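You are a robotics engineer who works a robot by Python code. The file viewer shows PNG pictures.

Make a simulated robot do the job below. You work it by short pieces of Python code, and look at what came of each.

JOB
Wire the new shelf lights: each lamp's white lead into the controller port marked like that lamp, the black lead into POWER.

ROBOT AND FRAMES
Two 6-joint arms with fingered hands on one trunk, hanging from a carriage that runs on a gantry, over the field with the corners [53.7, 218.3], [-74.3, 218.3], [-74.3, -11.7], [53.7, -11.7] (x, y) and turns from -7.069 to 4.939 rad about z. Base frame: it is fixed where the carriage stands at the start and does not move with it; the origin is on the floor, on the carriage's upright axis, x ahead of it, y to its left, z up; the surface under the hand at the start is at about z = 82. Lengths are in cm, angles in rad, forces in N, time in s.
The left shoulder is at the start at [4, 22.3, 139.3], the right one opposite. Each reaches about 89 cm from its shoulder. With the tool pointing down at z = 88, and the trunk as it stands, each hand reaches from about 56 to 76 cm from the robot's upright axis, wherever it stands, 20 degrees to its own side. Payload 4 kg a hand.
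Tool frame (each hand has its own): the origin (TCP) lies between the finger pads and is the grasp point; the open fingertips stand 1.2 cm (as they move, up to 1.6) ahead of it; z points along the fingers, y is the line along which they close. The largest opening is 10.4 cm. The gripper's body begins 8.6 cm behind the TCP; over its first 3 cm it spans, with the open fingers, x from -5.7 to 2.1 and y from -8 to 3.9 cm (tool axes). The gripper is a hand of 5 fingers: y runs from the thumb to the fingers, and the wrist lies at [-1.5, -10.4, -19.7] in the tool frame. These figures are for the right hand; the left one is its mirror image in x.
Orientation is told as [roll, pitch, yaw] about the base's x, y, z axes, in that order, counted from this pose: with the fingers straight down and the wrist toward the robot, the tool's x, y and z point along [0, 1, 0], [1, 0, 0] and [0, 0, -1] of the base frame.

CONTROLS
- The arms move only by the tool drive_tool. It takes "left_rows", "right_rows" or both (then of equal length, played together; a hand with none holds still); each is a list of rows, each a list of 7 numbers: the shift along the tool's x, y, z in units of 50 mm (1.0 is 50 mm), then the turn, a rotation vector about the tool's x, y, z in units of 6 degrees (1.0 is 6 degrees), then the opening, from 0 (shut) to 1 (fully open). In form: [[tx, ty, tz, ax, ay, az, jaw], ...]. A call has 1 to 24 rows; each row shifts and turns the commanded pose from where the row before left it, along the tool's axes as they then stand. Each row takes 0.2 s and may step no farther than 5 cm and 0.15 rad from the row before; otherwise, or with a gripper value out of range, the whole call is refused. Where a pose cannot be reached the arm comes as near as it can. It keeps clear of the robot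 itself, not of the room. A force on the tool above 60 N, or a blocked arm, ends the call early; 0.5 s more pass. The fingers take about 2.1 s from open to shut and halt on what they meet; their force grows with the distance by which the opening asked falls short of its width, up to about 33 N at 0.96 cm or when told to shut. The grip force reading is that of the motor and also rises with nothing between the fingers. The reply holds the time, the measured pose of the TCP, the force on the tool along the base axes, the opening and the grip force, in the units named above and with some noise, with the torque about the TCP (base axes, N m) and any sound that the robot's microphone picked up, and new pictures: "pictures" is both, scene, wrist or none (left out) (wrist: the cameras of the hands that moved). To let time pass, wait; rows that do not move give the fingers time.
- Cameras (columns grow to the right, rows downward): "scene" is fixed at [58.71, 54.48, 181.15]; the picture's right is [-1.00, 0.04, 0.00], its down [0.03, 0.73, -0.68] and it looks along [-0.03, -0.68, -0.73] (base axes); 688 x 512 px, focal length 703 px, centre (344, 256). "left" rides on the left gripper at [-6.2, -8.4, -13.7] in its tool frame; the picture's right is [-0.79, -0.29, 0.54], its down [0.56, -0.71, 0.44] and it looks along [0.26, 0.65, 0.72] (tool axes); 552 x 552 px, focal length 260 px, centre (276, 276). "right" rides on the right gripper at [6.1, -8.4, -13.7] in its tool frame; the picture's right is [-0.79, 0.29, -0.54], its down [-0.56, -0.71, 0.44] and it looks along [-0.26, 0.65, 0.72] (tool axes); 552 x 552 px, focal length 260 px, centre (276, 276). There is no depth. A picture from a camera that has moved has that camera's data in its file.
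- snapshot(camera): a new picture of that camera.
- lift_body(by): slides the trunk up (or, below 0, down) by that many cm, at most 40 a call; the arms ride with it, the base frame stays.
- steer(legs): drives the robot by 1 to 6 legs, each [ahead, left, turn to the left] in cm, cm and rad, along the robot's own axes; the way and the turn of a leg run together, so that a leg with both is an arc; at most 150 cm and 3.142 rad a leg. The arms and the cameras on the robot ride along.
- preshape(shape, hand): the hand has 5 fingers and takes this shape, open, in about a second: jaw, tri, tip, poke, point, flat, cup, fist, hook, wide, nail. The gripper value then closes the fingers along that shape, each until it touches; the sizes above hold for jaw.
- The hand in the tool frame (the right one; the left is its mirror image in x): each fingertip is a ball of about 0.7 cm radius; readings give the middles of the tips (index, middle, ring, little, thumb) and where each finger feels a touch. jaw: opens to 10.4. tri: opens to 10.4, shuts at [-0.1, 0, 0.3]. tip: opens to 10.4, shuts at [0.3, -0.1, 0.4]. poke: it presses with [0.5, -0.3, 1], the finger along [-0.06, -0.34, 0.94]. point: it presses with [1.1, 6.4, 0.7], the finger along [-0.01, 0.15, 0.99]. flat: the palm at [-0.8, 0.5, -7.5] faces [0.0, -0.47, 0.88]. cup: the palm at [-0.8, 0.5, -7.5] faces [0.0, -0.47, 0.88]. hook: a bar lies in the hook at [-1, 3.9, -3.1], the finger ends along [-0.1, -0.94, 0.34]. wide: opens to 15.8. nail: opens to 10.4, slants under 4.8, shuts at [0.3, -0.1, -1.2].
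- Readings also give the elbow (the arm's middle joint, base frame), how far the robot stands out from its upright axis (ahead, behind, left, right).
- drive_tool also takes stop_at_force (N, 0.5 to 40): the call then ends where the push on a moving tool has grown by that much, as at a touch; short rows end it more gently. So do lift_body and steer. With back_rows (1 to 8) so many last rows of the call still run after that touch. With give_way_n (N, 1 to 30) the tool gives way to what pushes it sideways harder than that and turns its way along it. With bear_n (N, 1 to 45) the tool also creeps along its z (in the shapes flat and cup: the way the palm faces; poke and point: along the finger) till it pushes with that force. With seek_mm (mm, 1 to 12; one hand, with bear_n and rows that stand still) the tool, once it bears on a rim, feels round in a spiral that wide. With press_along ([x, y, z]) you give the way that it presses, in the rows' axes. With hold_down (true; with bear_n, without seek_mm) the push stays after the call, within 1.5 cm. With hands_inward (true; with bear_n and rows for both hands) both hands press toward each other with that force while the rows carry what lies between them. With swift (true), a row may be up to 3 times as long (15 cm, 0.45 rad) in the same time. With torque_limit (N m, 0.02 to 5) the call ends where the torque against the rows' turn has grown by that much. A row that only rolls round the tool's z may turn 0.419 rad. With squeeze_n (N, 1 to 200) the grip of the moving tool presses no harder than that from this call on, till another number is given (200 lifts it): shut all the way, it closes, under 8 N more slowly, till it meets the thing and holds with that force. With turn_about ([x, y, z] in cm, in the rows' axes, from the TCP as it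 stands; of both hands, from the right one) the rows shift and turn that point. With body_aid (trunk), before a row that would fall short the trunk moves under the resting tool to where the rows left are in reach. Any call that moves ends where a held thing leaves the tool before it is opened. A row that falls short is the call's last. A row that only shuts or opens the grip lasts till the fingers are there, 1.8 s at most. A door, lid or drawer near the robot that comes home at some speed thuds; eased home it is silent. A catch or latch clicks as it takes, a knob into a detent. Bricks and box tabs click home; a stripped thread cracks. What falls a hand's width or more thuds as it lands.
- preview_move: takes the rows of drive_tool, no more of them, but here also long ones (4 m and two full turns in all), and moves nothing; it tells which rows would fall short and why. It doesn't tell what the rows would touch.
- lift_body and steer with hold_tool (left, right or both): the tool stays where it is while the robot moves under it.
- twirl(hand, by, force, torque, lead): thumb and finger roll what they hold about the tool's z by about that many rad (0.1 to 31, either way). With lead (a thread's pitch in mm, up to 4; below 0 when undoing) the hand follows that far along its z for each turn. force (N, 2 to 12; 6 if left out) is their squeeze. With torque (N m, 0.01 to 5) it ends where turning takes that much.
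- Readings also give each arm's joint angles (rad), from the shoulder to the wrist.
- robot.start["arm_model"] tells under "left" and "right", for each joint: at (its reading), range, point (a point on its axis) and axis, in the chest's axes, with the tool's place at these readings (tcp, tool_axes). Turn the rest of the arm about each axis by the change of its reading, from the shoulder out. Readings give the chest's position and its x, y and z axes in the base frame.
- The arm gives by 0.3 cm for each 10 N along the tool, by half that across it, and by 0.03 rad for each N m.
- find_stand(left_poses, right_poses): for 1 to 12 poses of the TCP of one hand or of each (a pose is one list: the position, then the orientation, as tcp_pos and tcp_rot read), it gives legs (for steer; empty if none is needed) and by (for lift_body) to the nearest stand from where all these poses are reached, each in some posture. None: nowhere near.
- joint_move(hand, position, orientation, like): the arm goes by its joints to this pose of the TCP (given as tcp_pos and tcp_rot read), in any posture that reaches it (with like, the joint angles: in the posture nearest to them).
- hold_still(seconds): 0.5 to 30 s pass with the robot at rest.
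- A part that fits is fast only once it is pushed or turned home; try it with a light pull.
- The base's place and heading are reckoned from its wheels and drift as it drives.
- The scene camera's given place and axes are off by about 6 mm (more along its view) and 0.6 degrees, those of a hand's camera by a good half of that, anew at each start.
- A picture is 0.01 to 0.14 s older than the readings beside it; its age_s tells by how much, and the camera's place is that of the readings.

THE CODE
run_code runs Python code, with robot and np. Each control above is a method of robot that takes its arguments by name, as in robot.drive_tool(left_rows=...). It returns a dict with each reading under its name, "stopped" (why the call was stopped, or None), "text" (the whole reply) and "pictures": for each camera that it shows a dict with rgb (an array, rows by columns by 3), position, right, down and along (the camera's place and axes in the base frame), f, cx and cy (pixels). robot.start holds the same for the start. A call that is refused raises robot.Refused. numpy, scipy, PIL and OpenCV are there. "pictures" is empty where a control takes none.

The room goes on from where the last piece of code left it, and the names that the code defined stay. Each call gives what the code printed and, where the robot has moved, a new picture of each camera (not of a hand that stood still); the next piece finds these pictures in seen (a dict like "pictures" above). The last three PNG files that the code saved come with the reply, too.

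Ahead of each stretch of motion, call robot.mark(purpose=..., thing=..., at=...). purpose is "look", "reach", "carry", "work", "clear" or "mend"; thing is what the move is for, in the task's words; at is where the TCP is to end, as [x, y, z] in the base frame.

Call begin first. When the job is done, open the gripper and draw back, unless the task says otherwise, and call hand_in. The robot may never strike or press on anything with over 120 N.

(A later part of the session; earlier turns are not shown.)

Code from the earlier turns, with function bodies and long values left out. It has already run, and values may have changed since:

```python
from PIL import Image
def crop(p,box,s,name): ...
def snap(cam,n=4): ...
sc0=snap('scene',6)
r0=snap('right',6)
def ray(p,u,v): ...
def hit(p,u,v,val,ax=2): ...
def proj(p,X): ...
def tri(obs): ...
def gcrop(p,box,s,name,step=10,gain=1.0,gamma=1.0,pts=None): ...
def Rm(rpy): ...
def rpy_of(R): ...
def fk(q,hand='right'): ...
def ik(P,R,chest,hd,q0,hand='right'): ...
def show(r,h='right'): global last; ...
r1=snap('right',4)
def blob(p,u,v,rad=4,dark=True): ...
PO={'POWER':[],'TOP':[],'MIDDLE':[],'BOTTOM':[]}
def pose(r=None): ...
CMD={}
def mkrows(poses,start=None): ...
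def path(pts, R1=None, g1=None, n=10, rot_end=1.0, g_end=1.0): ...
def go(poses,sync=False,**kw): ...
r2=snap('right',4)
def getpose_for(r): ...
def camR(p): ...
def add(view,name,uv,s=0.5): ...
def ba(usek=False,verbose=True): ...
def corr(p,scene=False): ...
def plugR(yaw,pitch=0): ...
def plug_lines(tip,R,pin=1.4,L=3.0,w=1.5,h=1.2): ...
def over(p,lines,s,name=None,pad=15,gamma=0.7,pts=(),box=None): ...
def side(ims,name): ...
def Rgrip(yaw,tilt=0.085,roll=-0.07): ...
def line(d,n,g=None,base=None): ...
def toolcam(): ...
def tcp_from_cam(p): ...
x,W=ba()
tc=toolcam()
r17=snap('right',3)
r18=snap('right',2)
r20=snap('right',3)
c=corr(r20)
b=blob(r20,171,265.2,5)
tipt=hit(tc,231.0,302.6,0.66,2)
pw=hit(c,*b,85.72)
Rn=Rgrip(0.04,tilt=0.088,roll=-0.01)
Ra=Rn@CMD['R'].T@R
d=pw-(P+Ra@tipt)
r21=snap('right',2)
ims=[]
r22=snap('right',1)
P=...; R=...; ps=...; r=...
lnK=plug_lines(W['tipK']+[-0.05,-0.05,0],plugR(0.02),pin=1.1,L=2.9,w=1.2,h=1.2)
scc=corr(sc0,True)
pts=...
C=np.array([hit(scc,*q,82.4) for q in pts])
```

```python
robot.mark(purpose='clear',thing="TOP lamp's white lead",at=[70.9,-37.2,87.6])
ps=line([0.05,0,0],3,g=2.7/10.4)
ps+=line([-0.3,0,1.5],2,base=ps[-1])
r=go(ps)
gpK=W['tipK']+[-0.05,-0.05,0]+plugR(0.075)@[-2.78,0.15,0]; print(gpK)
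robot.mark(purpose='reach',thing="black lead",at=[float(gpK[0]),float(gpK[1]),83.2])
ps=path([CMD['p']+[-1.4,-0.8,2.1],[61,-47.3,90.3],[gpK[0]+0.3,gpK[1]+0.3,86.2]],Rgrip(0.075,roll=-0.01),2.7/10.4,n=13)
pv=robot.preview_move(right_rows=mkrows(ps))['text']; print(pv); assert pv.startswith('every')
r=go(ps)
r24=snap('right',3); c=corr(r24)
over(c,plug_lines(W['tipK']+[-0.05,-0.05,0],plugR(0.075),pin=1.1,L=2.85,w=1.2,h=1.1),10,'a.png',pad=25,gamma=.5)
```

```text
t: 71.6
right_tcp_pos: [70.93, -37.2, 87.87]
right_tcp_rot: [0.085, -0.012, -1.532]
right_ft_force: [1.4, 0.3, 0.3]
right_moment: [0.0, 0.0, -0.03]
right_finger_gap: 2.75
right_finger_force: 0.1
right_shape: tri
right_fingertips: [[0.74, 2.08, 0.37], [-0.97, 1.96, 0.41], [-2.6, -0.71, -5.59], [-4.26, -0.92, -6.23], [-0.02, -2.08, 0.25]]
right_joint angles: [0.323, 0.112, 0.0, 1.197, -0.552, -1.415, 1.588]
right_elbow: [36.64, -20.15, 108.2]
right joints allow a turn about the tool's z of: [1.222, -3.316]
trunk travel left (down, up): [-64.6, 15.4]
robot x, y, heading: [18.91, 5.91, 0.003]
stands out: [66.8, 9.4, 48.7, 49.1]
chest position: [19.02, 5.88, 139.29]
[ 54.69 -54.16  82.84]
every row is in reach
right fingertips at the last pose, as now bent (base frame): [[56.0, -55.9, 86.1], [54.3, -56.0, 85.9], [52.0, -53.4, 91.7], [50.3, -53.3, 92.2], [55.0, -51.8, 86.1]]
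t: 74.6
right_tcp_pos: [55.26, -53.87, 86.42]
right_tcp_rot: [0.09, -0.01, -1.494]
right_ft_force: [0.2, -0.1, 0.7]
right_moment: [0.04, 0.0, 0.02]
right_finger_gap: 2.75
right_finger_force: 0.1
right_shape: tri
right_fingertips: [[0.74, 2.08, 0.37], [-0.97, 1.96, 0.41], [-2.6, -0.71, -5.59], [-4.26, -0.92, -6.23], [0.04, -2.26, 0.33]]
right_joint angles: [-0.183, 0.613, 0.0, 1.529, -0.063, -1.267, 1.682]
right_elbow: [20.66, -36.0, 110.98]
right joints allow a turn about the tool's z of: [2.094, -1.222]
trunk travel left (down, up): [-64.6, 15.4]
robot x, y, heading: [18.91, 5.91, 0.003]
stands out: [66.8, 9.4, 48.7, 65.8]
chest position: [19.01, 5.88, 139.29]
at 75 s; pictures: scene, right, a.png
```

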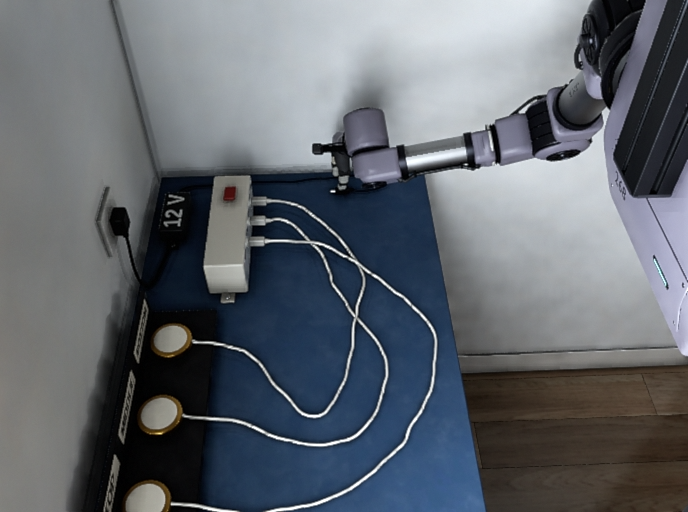

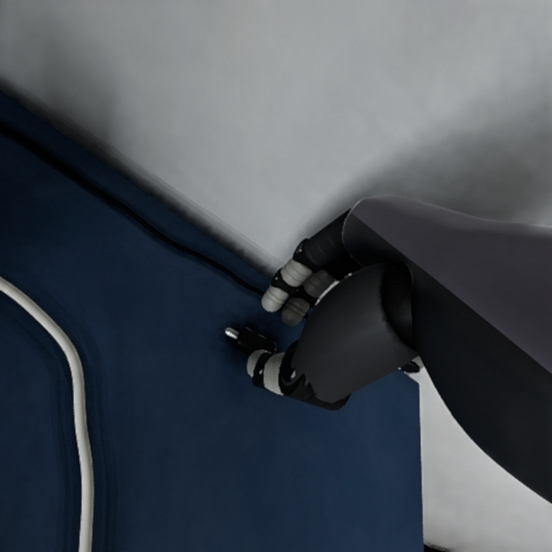

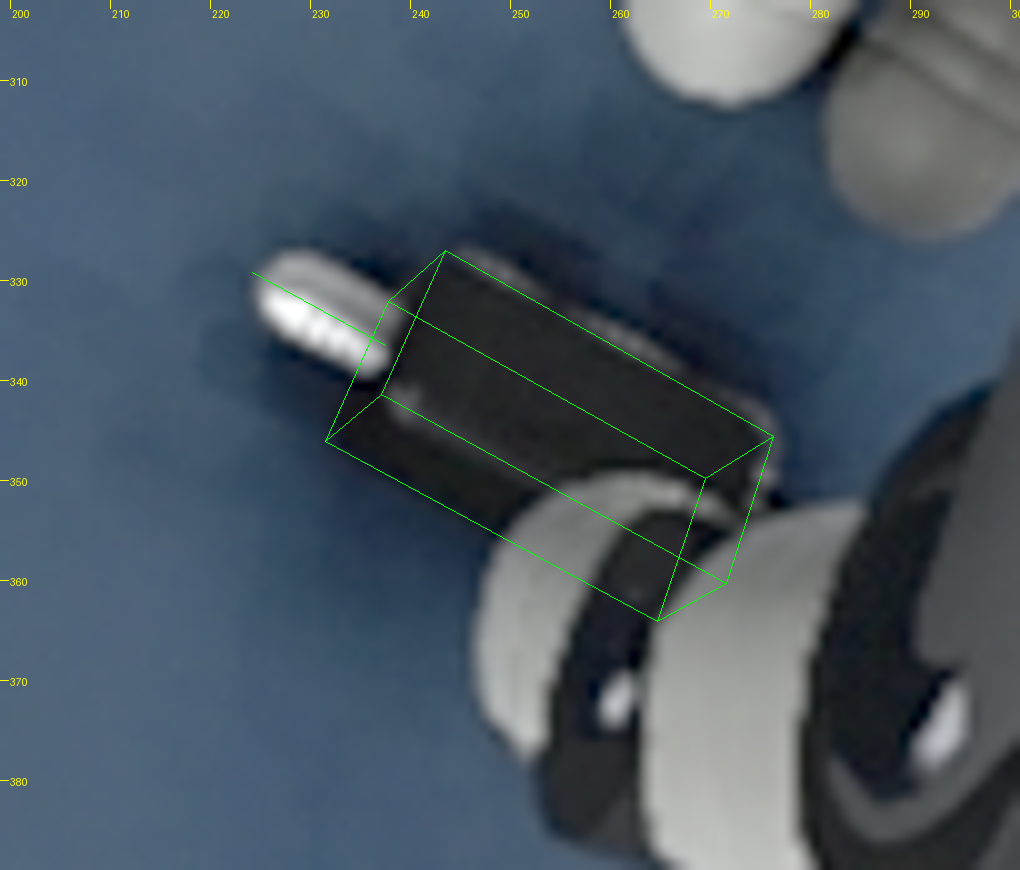

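```python
P,R=tcp_from_cam(r24); t=hit(c,224.6,329.3,82.78); print(P,CMD['p'],t)
CMD['p']=(P+pose()[0])/2
gp=t+plugR(0.075)@[-2.78,0.15,0]; print(gp)
ps=path([[gp[0]+0.1,gp[1]+0.05,85.0],[gp[0],gp[1],83.8]],Rgrip(0.075,roll=-0.01),2.7/10.4,n=4)
ps+=line([0,0,-0.58],4,base=ps[-1])
r=go(ps,stop_at_force=3)
r25=snap('right',2)
P,R=tcp_from_cam(r25); print(P,CMD['p'])
if abs(r['right_tcp_pos'][2]-83.25)<0.3:
    ps=line([0,0,0],2,g=1.7/10.4)+line([0,0,0],2,g=0.0)
    r=go(ps,squeeze_n=25)
r26=snap('right',3); P,R=tcp_from_cam(r26); print(P,CMD['p'])
side([over(corr(q),plug_lines(t,plugR(0.075),pin=1.1,L=2.85,w=1.3,h=1.1),8,box=(215,285,305,375),gamma=.5) for q in (r25,r26)],'a.png')
```

```text
[ 55.19 -53.93  86.49] [ 54.99 -53.86  86.2 ] [ 57.44 -54.14  82.78]
[ 54.66 -54.19  82.78]
t: 77.0
right_tcp_pos: [54.55, -54.23, 83.34]
right_tcp_rot: [0.088, -0.012, -1.496]
right_ft_force: [0.0, 0.5, 1.9]
right_moment: [-0.03, 0.02, 0.01]
right_finger_gap: 2.73
right_finger_force: 0.0
right_shape: tri
right_fingertips: [[0.74, 2.08, 0.37], [-0.97, 1.96, 0.41], [-2.6, -0.71, -5.59], [-4.26, -0.92, -6.23], [0.04, -2.26, 0.33]]
right_touch: [-, [-1.36, 1.82, 1.19], -, -, -]
right_joint angles: [-0.168, 0.567, 0.0, 1.417, -0.112, -1.171, 1.688]
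right_elbow: [21.34, -34.81, 110.06]
right joints allow a turn about the tool's z of: [1.745, -1.222]
trunk travel left (down, up): [-64.6, 15.4]
robot x, y, heading: [18.91, 5.91, 0.003]
stands out: [66.8, 9.4, 48.7, 66.1]
chest position: [19.02, 5.87, 139.29]
[ 54.51 -54.19  83.3 ] [ 54.66 -54.19  83.22]
t: 78.9
right_tcp_pos: [54.56, -54.21, 83.3]
right_tcp_rot: [0.09, -0.012, -1.496]
right_ft_force: [-0.3, 0.1, 1.2]
right_mean force: [-0.11, -0.12, 0.76]
right_moment: [0.01, 0.0, -0.04]
right_finger_gap: 1.28
right_finger_force: 24.6
right_shape: tri
right_fingertips: [[0.76, 1.31, 0.43], [-1.03, 1.23, 0.28], [-2.69, -0.42, -6.51], [-4.23, -0.67, -7.04], [0.01, -0.96, 0.1]]
right_touch: [[0.7, 0.79, 0.29], [-0.96, 0.79, 0.31], -, -, [-0.03, -0.58, 0.16]]
right_joint angles: [-0.168, 0.567, 0.0, 1.417, -0.112, -1.169, 1.688]
right_elbow: [21.34, -34.81, 110.06]
right joints allow a turn about the tool's z of: [1.745, -1.222]
trunk travel left (down, up): [-64.6, 15.4]
robot x, y, heading: [18.91, 5.91, 0.003]
stands out: [66.8, 9.4, 48.7, 65.6]
chest position: [19.02, 5.88, 139.29]
[ 54.51 -54.17  83.27] [ 54.66 -54.19  83.22]
at 79 s; pictures: scene, right, a.png
```

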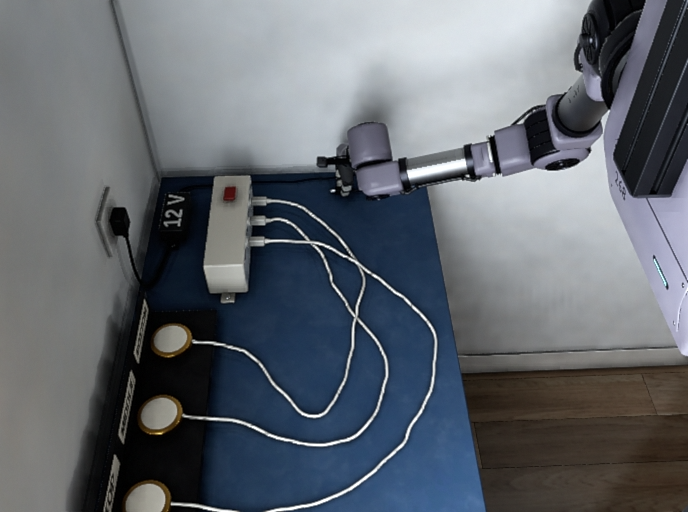

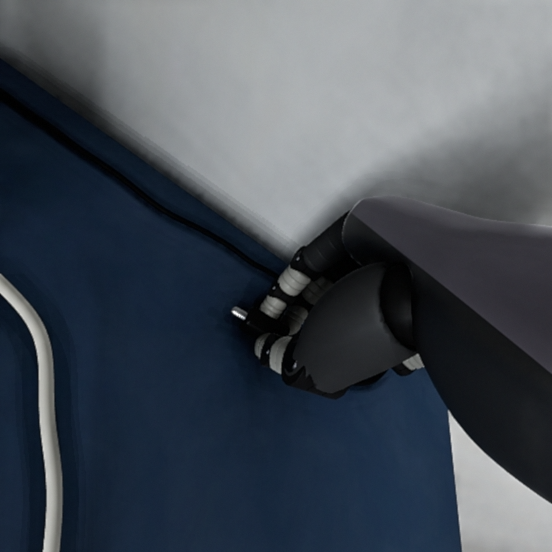

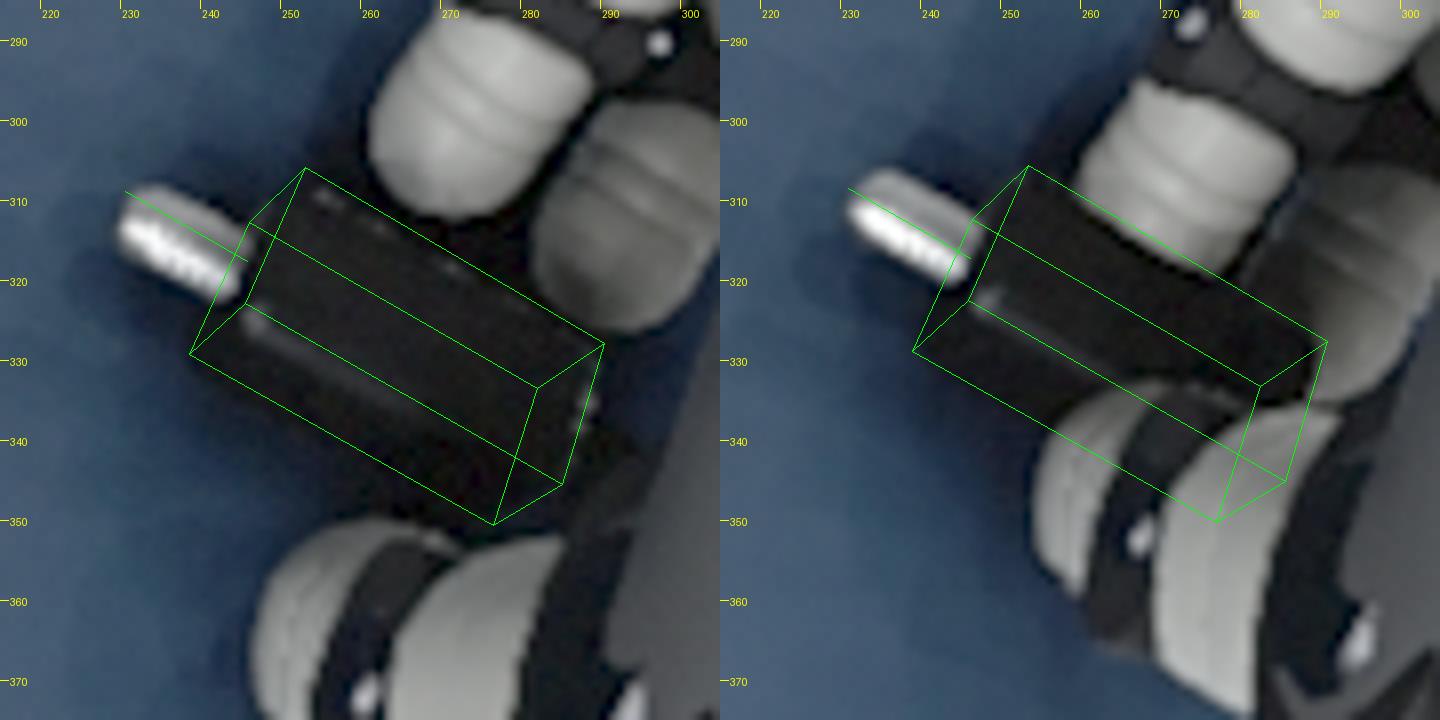

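```python
tipt=hit(tc,231.8,308.5,0.68,2); bt=hit(tc,246.3,317.2,0.585,2); print(tipt,bt)
Ri=Rgrip(0.01,tilt=0.084,roll=-0.01)
Pin=W['POWER']+[-0.05,0,0.02]-Ri@tipt; print(Pin)
robot.mark(purpose='carry',thing="black lead",at=[float(v) for v in Pin+[1.1,0,0]])
p0=CMD['p']
ps=path([p0+[0.4,0.9,2.6],[57.3,-46,89.2],[61,-36.5,89.0],Pin+[-4.5,0,0]],Ri,0.0,n=17)
ps+=[ps[-1]]*2
pv=robot.preview_move(right_rows=mkrows(ps))['text']; assert pv.startswith('every')
print(np.array([q[0] for q in ps]))
r=go(ps)
r27=snap('right',3); sc27=snap('scene',3)
c=corr(r27); P,R=tcp_from_cam(r27); print(P,rpy_of(R).round(3).tolist())
gcrop(r27,(130,230,310,370),7,'a.png',gamma=.6,pts=[proj(c,W['POWER']),proj(c,P+R@tipt)])
```

```text
[2.84 0.16 0.68] [1.79 0.14 0.59]
[ 70.16 -31.54  86.14]
[[ 54.78 -53.94  84.2 ]
 [ 54.97 -53.53  85.36]
 [ 55.24 -52.79  86.52]
 [ 55.63 -51.62  87.52]
 [ 56.12 -50.01  88.29]
 [ 56.7  -48.05  88.84]
 [ 57.32 -45.92  89.21]
 [ 57.95 -43.76  89.47]
 [ 58.61 -41.67  89.61]
 [ 59.33 -39.72  89.57]
 [ 60.15 -37.94  89.36]
 [ 61.09 -36.37  88.96]
 [ 62.11 -35.03  88.4 ]
 [ 63.15 -33.9   87.77]
 [ 64.13 -32.94  87.15]
 [ 64.98 -32.15  86.59]
 [ 65.66 -31.54  86.14]
 [ 65.66 -31.54  86.14]
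 [ 65.66 -31.54  86.14]]
t: 82.8
right_tcp_pos: [65.55, -31.64, 86.0]
right_tcp_rot: [0.081, -0.011, -1.561]
right_ft_force: [0.4, -0.5, -0.1]
right_mean force: [0.17, 0.03, -0.53]
right_moment: [0.03, -0.04, 0.0]
right_finger_gap: 1.22
right_finger_force: 25.1
right_shape: tri
right_fingertips: [[0.76, 1.31, 0.43], [-1.06, 1.16, 0.32], [-2.66, -0.41, -6.47], [-4.23, -0.67, -7.04], [0.07, -0.99, 0.13]]
right_touch: [[0.72, 0.78, 0.3], [-0.96, 0.78, 0.27], -, -, [0.11, -0.56, 0.22]]
right_joint angles: [0.157, -0.007, 0.0, 1.379, -0.665, -1.473, 1.635]
right_elbow: [31.27, -16.37, 105.59]
right joints allow a turn about the tool's z of: [1.396, -4.189]
trunk travel left (down, up): [-64.6, 15.4]
robot x, y, heading: [18.91, 5.91, 0.003]
stands out: [66.8, 9.4, 48.7, 42.8]
chest position: [19.01, 5.88, 139.29]
[ 65.45 -31.73  86.  ] [0.079, -0.01, -1.56]
at 83 s; pictures: scene, right, a.png
```

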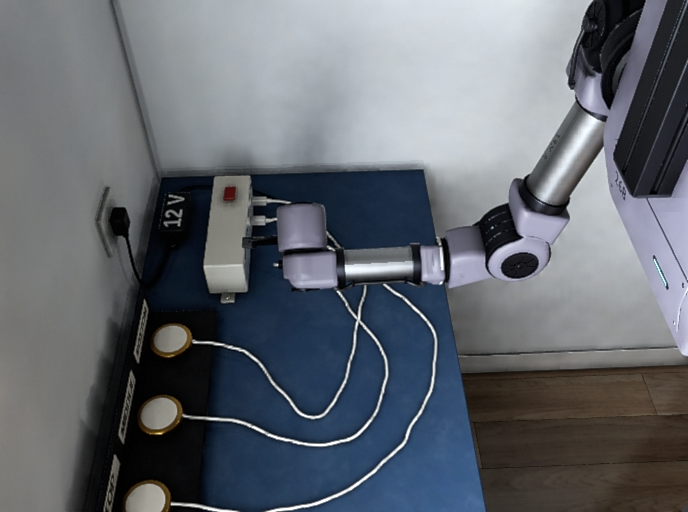

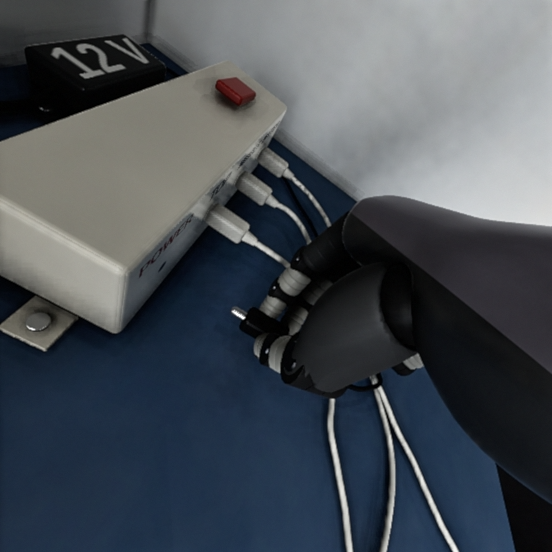

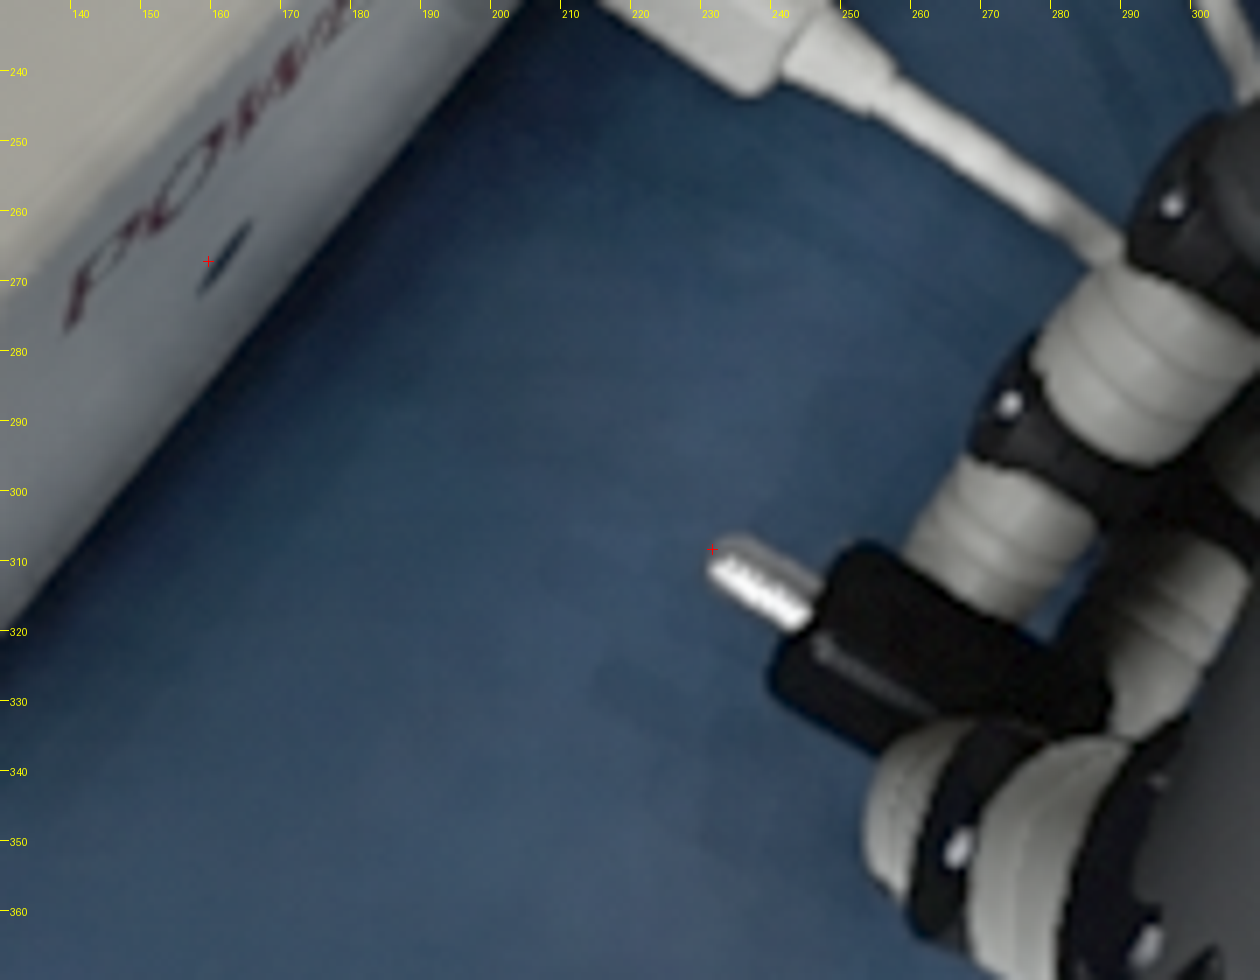

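```python
b=blob(r27,162,267,7); print(b)
tipt=hit(tc,231.8,308.7,0.68,2); pw=hit(c,*b,85.70)
d=pw-(P+R@tipt); print(tipt,pw,d)
assert abs(d[1])<0.35 and abs(d[2])<0.3
robot.mark(purpose='work',thing="black lead into POWER",at=[float(v) for v in CMD['p']+d+[1.1,0,0]])
ps=path([CMD['p']+[2.3,d[1],d[2]],CMD['p']+[d[0]-0.5,d[1],d[2]]],n=8)
ps+=line([1.2,0,0],8,base=ps[-1]); ps+=[ps[-1]]*2
r=go(ps,stop_at_force=6)
r28=snap('right',2)
P,R=tcp_from_cam(r28); print('tip',P+R@tipt,CMD['p'])
ims=[]
for q in (r27,r28):
    gcrop(q,(220,255,315,365),8,'tmp.bmp',gamma=.5); ims.append(Image.open('tmp.bmp').convert('RGB'))
side(ims,'a.png')
```

```text
(np.float64(162.1495962376619), np.float64(266.4341181809892))
[2.83 0.15 0.68] [ 73.04 -31.8   85.7 ] [4.7  0.05 0.16]
t: 87.2
right_tcp_pos: [70.6, -31.56, 86.25]
right_tcp_rot: [0.076, -0.011, -1.568]
right_ft_force: [-2.9, -0.7, 0.0]
right_mean force: [-5.65, -1.98, 0.61]
right_moment: [-0.03, 0.01, -0.04]
right_finger_gap: 1.21
right_finger_force: 25.0
right_shape: tri
right_fingertips: [[0.76, 1.31, 0.43], [-1.06, 1.16, 0.32], [-2.66, -0.41, -6.47], [-4.23, -0.67, -7.04], [0.02, -0.99, 0.12]]
right_touch: [[0.78, 0.8, 0.31], [-1.01, 0.81, 0.3], -, -, [-0.03, -0.63, 0.22]]
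right_joint angles: [0.319, -0.007, 0.0, 1.161, -0.668, -1.435, 1.672]
right_elbow: [36.47, -16.2, 107.33]
right joints allow a turn about the tool's z of: [1.222, -3.665]
trunk travel left (down, up): [-64.6, 15.4]
robot x, y, heading: [18.92, 5.92, 0.003]
stands out: [66.8, 9.4, 48.7, 42.8]
chest position: [18.99, 5.87, 139.29]
stopped in row 18 (right hand): the force on the tool changed by as much as was asked; the commanded pose now lies on the row's line, as far along as the tool got
tip [ 73.48 -31.8   85.77] [ 70.6  -31.56  86.25]
at 87 s; pictures: scene, right, a.png
```

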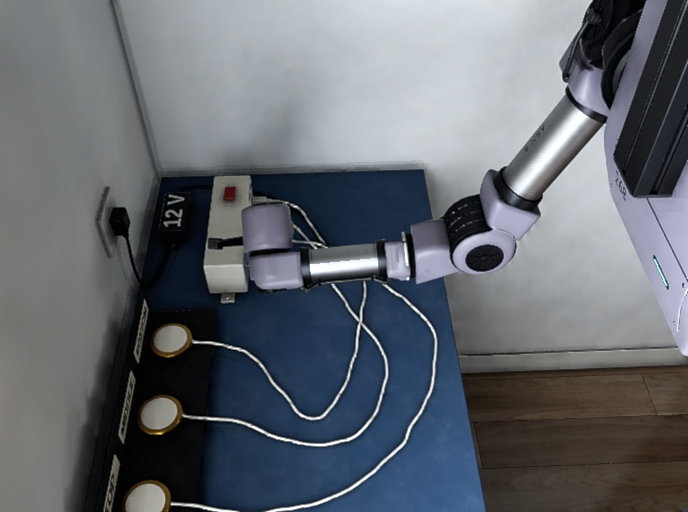

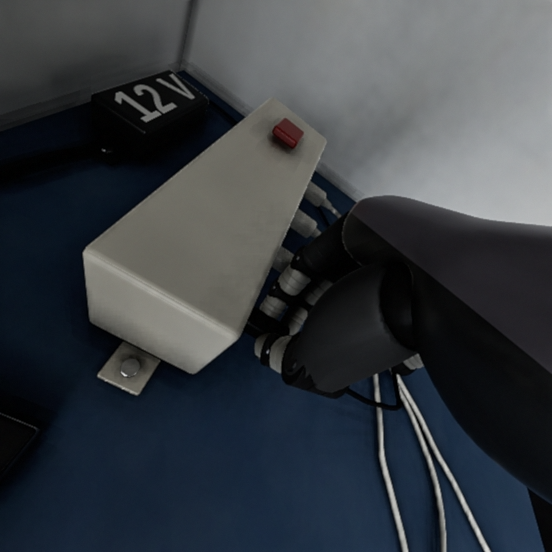

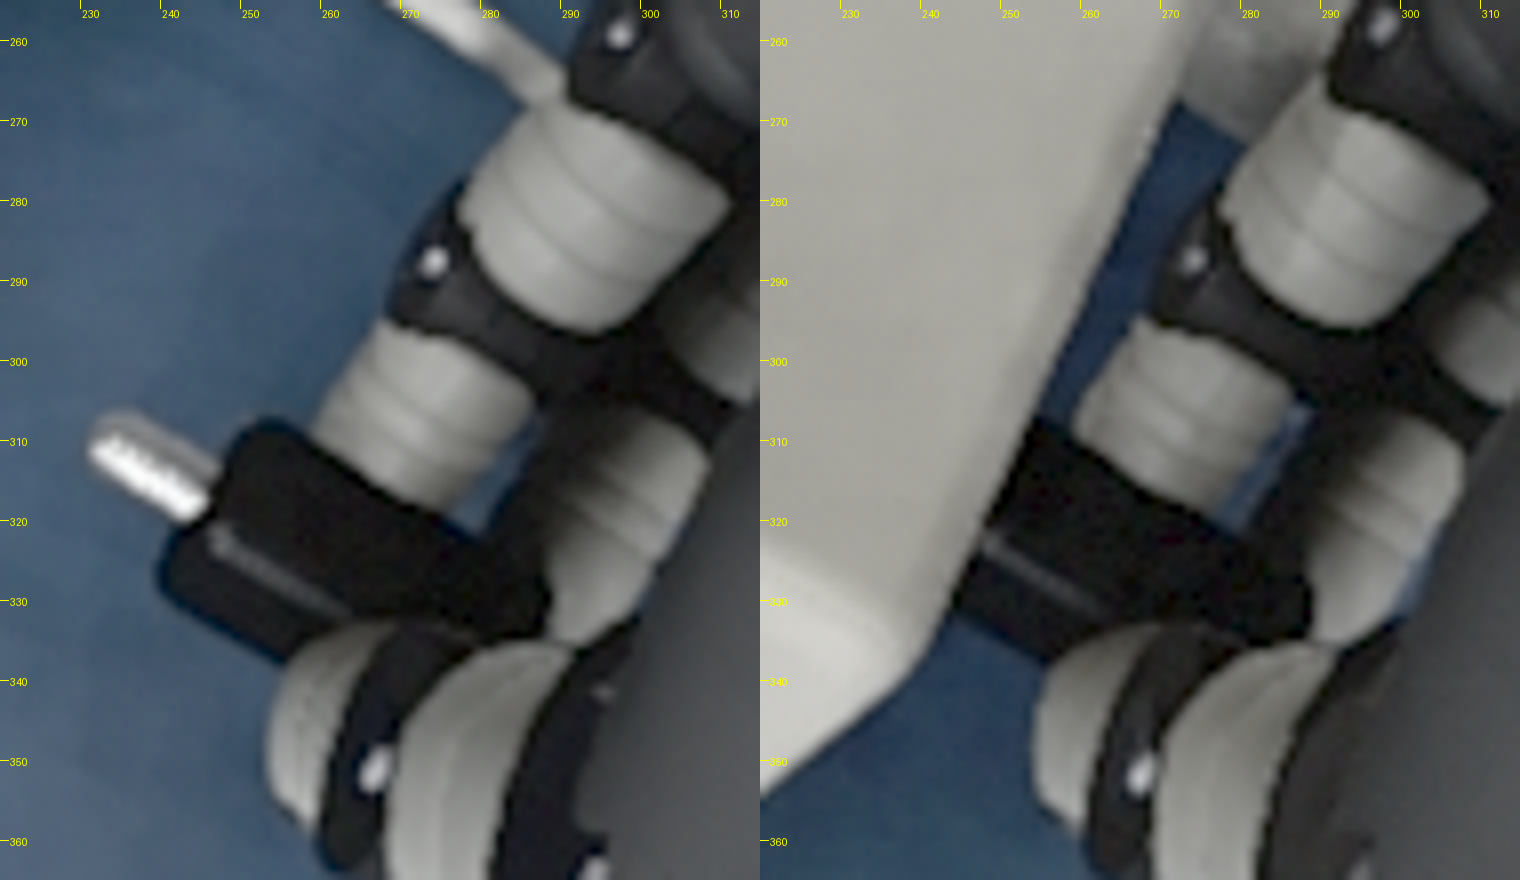

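```python
ps=line([1.25,0,0],8); ps+=[ps[-1]]*3
r=go(ps,stop_at_force=18)
r29=snap('right',2)
P,R=tcp_from_cam(r29); print('tip',P+R@tipt,CMD['p'])
if 'snap' in r['text'] and not r['stopped'] and (P+R@tipt)[0]>74.0:
    Fx=-r['right_mean force'][0]
    ps=line([-(Fx+3)/16.5,0,0],5); ps+=[ps[-1]]*3
    r=go(ps)
    r30=snap('right',1); P,R=tcp_from_cam(r30); print('tip',P+R@tipt, CMD['p'])
```

```text
t: 89.6
right_tcp_pos: [71.36, -31.62, 86.11]
right_tcp_rot: [0.07, -0.012, -1.566]
right_ft_force: [-14.7, -2.4, 3.7]
right_mean force: [-14.36, -1.5, 3.76]
right_moment: [-0.02, -0.02, -0.08]
right_finger_gap: 1.21
right_finger_force: 24.6
right_shape: tri
right_fingertips: [[0.7, 1.23, 0.36], [-1.06, 1.16, 0.32], [-2.66, -0.41, -6.47], [-4.23, -0.67, -7.04], [-0.15, -1.05, 0.07]]
right_touch: [[0.74, 0.87, 0.28], [-0.97, 0.87, 0.28], -, -, [-0.09, -0.51, 0.2]]
right_joint angles: [0.356, -0.007, 0.0, 1.105, -0.67, -1.429, 1.679]
right_elbow: [37.93, -16.3, 108.37]
right joints allow a turn about the tool's z of: [1.047, -3.316]
trunk travel left (down, up): [-64.6, 15.4]
robot x, y, heading: [18.91, 5.92, 0.003]
stands out: [66.6, 9.4, 48.7, 42.9]
chest position: [18.75, 6.02, 139.34]
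heard: snap
tip [ 74.2  -31.8   85.49] [ 71.85 -31.56  86.25]
t: 91.3
right_tcp_pos: [71.25, -31.57, 86.25]
right_tcp_rot: [0.081, -0.009, -1.562]
right_ft_force: [1.7, -1.7, -3.3]
right_mean force: [2.58, -1.34, -3.12]
right_moment: [-0.01, 0.01, 0.02]
right_finger_gap: 1.19
right_finger_force: 24.8
right_shape: tri
right_fingertips: [[0.7, 1.23, 0.36], [-1.06, 1.16, 0.32], [-2.66, -0.41, -6.47], [-4.23, -0.67, -7.04], [0.22, -1.08, 0.22]]
right_touch: [[0.63, 0.78, 0.24], [-0.98, 0.66, 0.27], -, -, [0.21, -0.56, 0.17]]
right_joint angles: [0.33, -0.007, 0.0, 1.147, -0.668, -1.428, 1.672]
right_elbow: [36.48, -16.17, 107.76]
right joints allow a turn about the tool's z of: [1.222, -3.491]
trunk travel left (down, up): [-64.6, 15.4]
robot x, y, heading: [18.92, 5.92, 0.003]
stands out: [66.8, 9.4, 48.7, 42.7]
chest position: [19.05, 5.9, 139.36]
tip [ 73.91 -31.65  85.76] [ 70.8  -31.56  86.25]
at 91 s; pictures: scene, right
```

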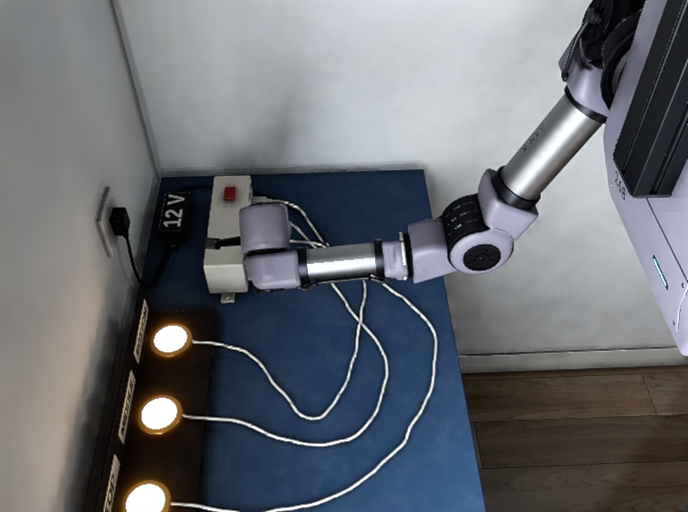

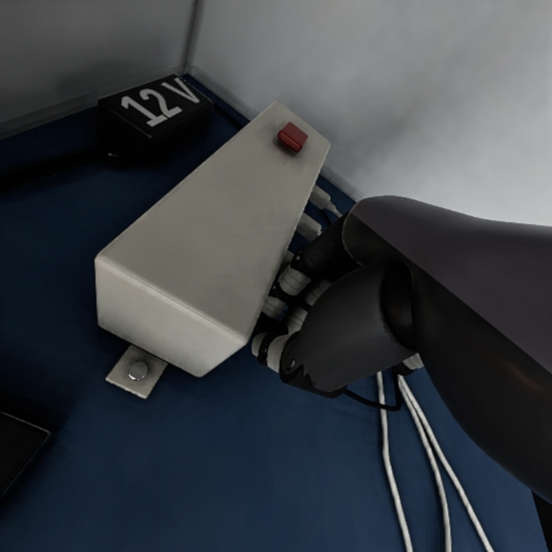

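```python
robot.mark(purpose='clear',thing="black lead",at=[56,-33,102])
ps=line([0.15,0,0],3,g=2.6/10.4)
ps+=line([-0.3,0,1.8],2,base=ps[-1])
r=go(ps)
ps=path([CMD['p']+[-1.5,0,3.2],[56,-33,102]],None,1.0,n=11)
pv=robot.preview_move(right_rows=mkrows(ps))['text']; assert pv.startswith('every'), pv
r=go(ps)
r31=snap('right',3); sc31=snap('scene',4); c=corr(r31)
gcrop(sc31,(190,170,400,310),6,'a.png',gamma=.7,step=20)
u=np.array([proj(c,W[k]) for k in PO]); lo=np.maximum(u.min(0)-50,0).astype(int); hi=(u.max(0)+70).astype(int)
gcrop(r31,(lo[0],lo[1],hi[0],hi[1]),5,'b.png',gamma=.6,step=20)
```

```text
t: 94.0
right_tcp_pos: [70.75, -31.5, 88.17]
right_tcp_rot: [0.08, -0.009, -1.564]
right_ft_force: [0.3, 0.3, -0.1]
right_moment: [0.0, -0.01, 0.02]
right_finger_gap: 2.54
right_finger_force: 0.0
right_shape: tri
right_fingertips: [[0.69, 2.06, 0.46], [-0.89, 2.01, 0.42], [-2.54, -0.69, -5.6], [-4.15, -1.03, -6.12], [-0.01, -2.15, 0.2]]
right_joint angles: [0.319, -0.007, 0.0, 1.223, -0.665, -1.484, 1.63]
right_elbow: [36.78, -16.23, 107.97]
right joints allow a turn about the tool's z of: [1.396, -3.84]
trunk travel left (down, up): [-64.6, 15.4]
robot x, y, heading: [18.91, 5.91, 0.003]
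stands out: [66.8, 9.4, 48.7, 43.2]
chest position: [19.03, 5.9, 139.36]
t: 96.7
right_tcp_pos: [56.14, -32.86, 101.97]
right_tcp_rot: [0.081, -0.009, -1.562]
right_ft_force: [0.1, 0.5, 0.3]
right_moment: [-0.01, 0.0, -0.01]
right_finger_gap: 8.31
right_finger_force: 0.1
right_shape: tri
right_fingertips: [[1.03, 4.84, 0.43], [-1.01, 4.79, 0.4], [-2.54, -0.69, -5.6], [-4.15, -1.03, -6.12], [-0.12, -4.87, 0.36]]
right_joint angles: [0.017, 0.056, 0.0, 2.079, -0.646, -1.932, 1.304]
right_elbow: [26.86, -18.0, 104.92]
right joints allow a turn about the tool's z of: [0.0, -1.396]
trunk travel left (down, up): [-64.6, 15.4]
robot x, y, heading: [18.91, 5.92, 0.003]
stands out: [66.8, 9.4, 48.7, 46.2]
chest position: [19.04, 5.91, 139.36]
at 97 s; pictures: scene, right, a.png, b.png
```

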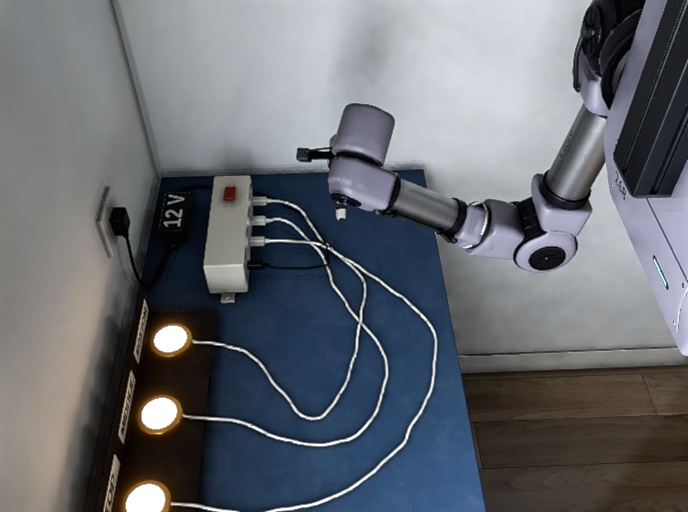

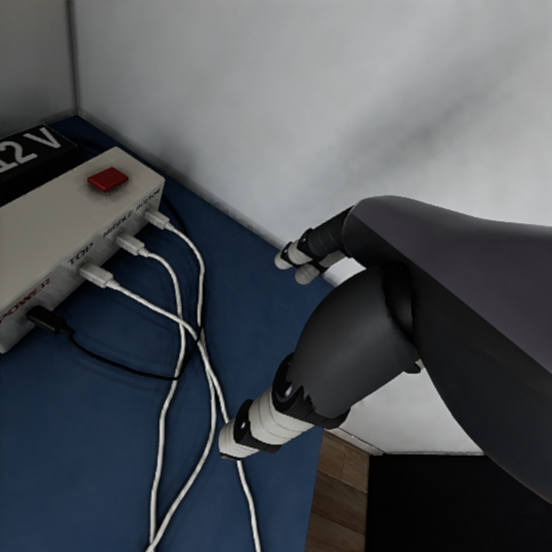

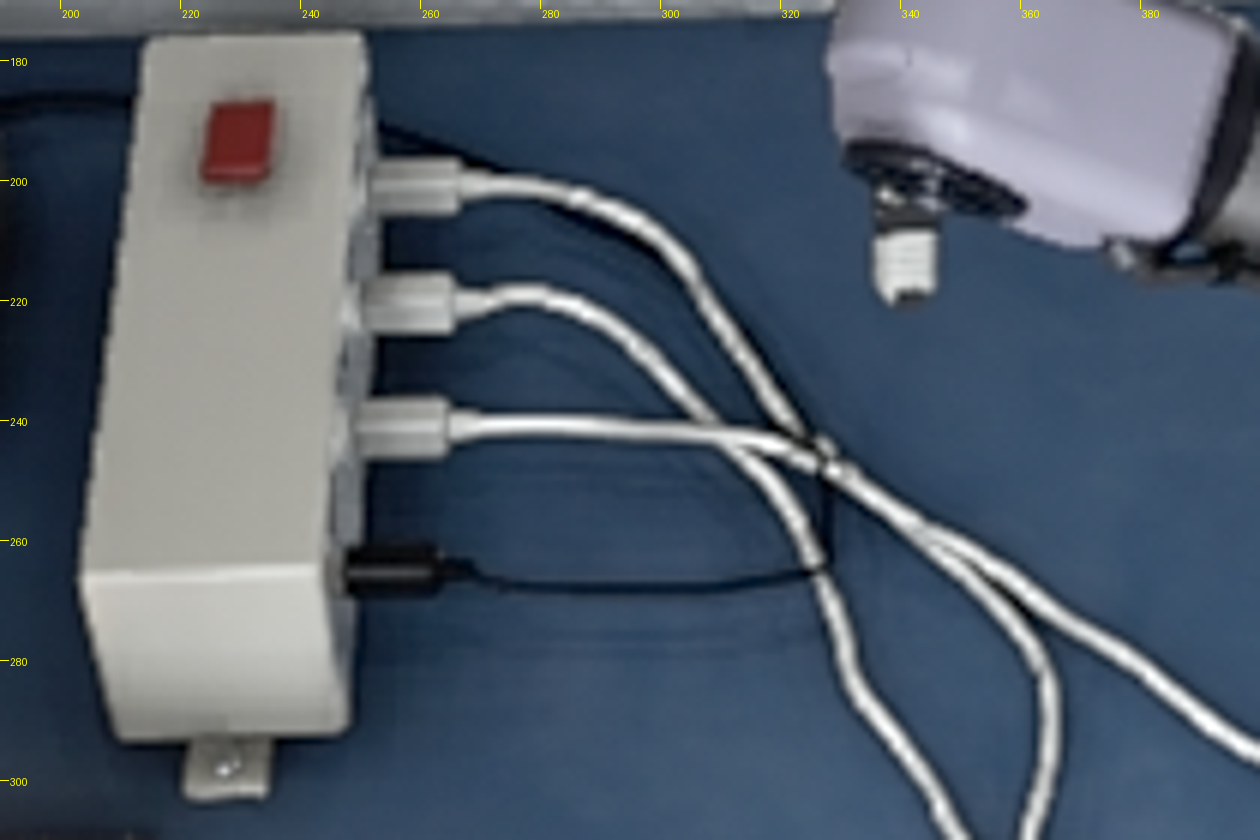

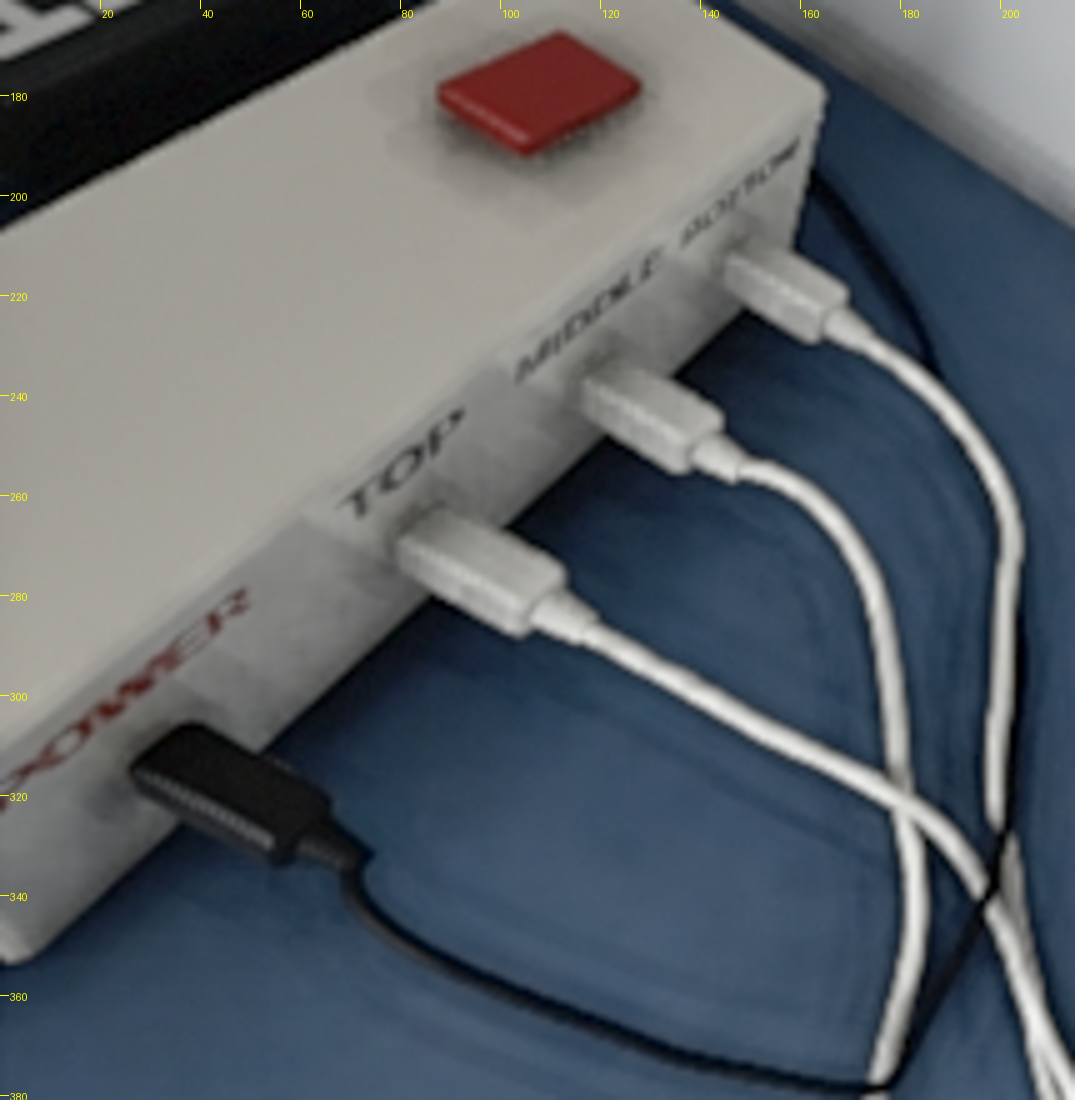

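Request:
hand_in()

```text
Handed in.
```

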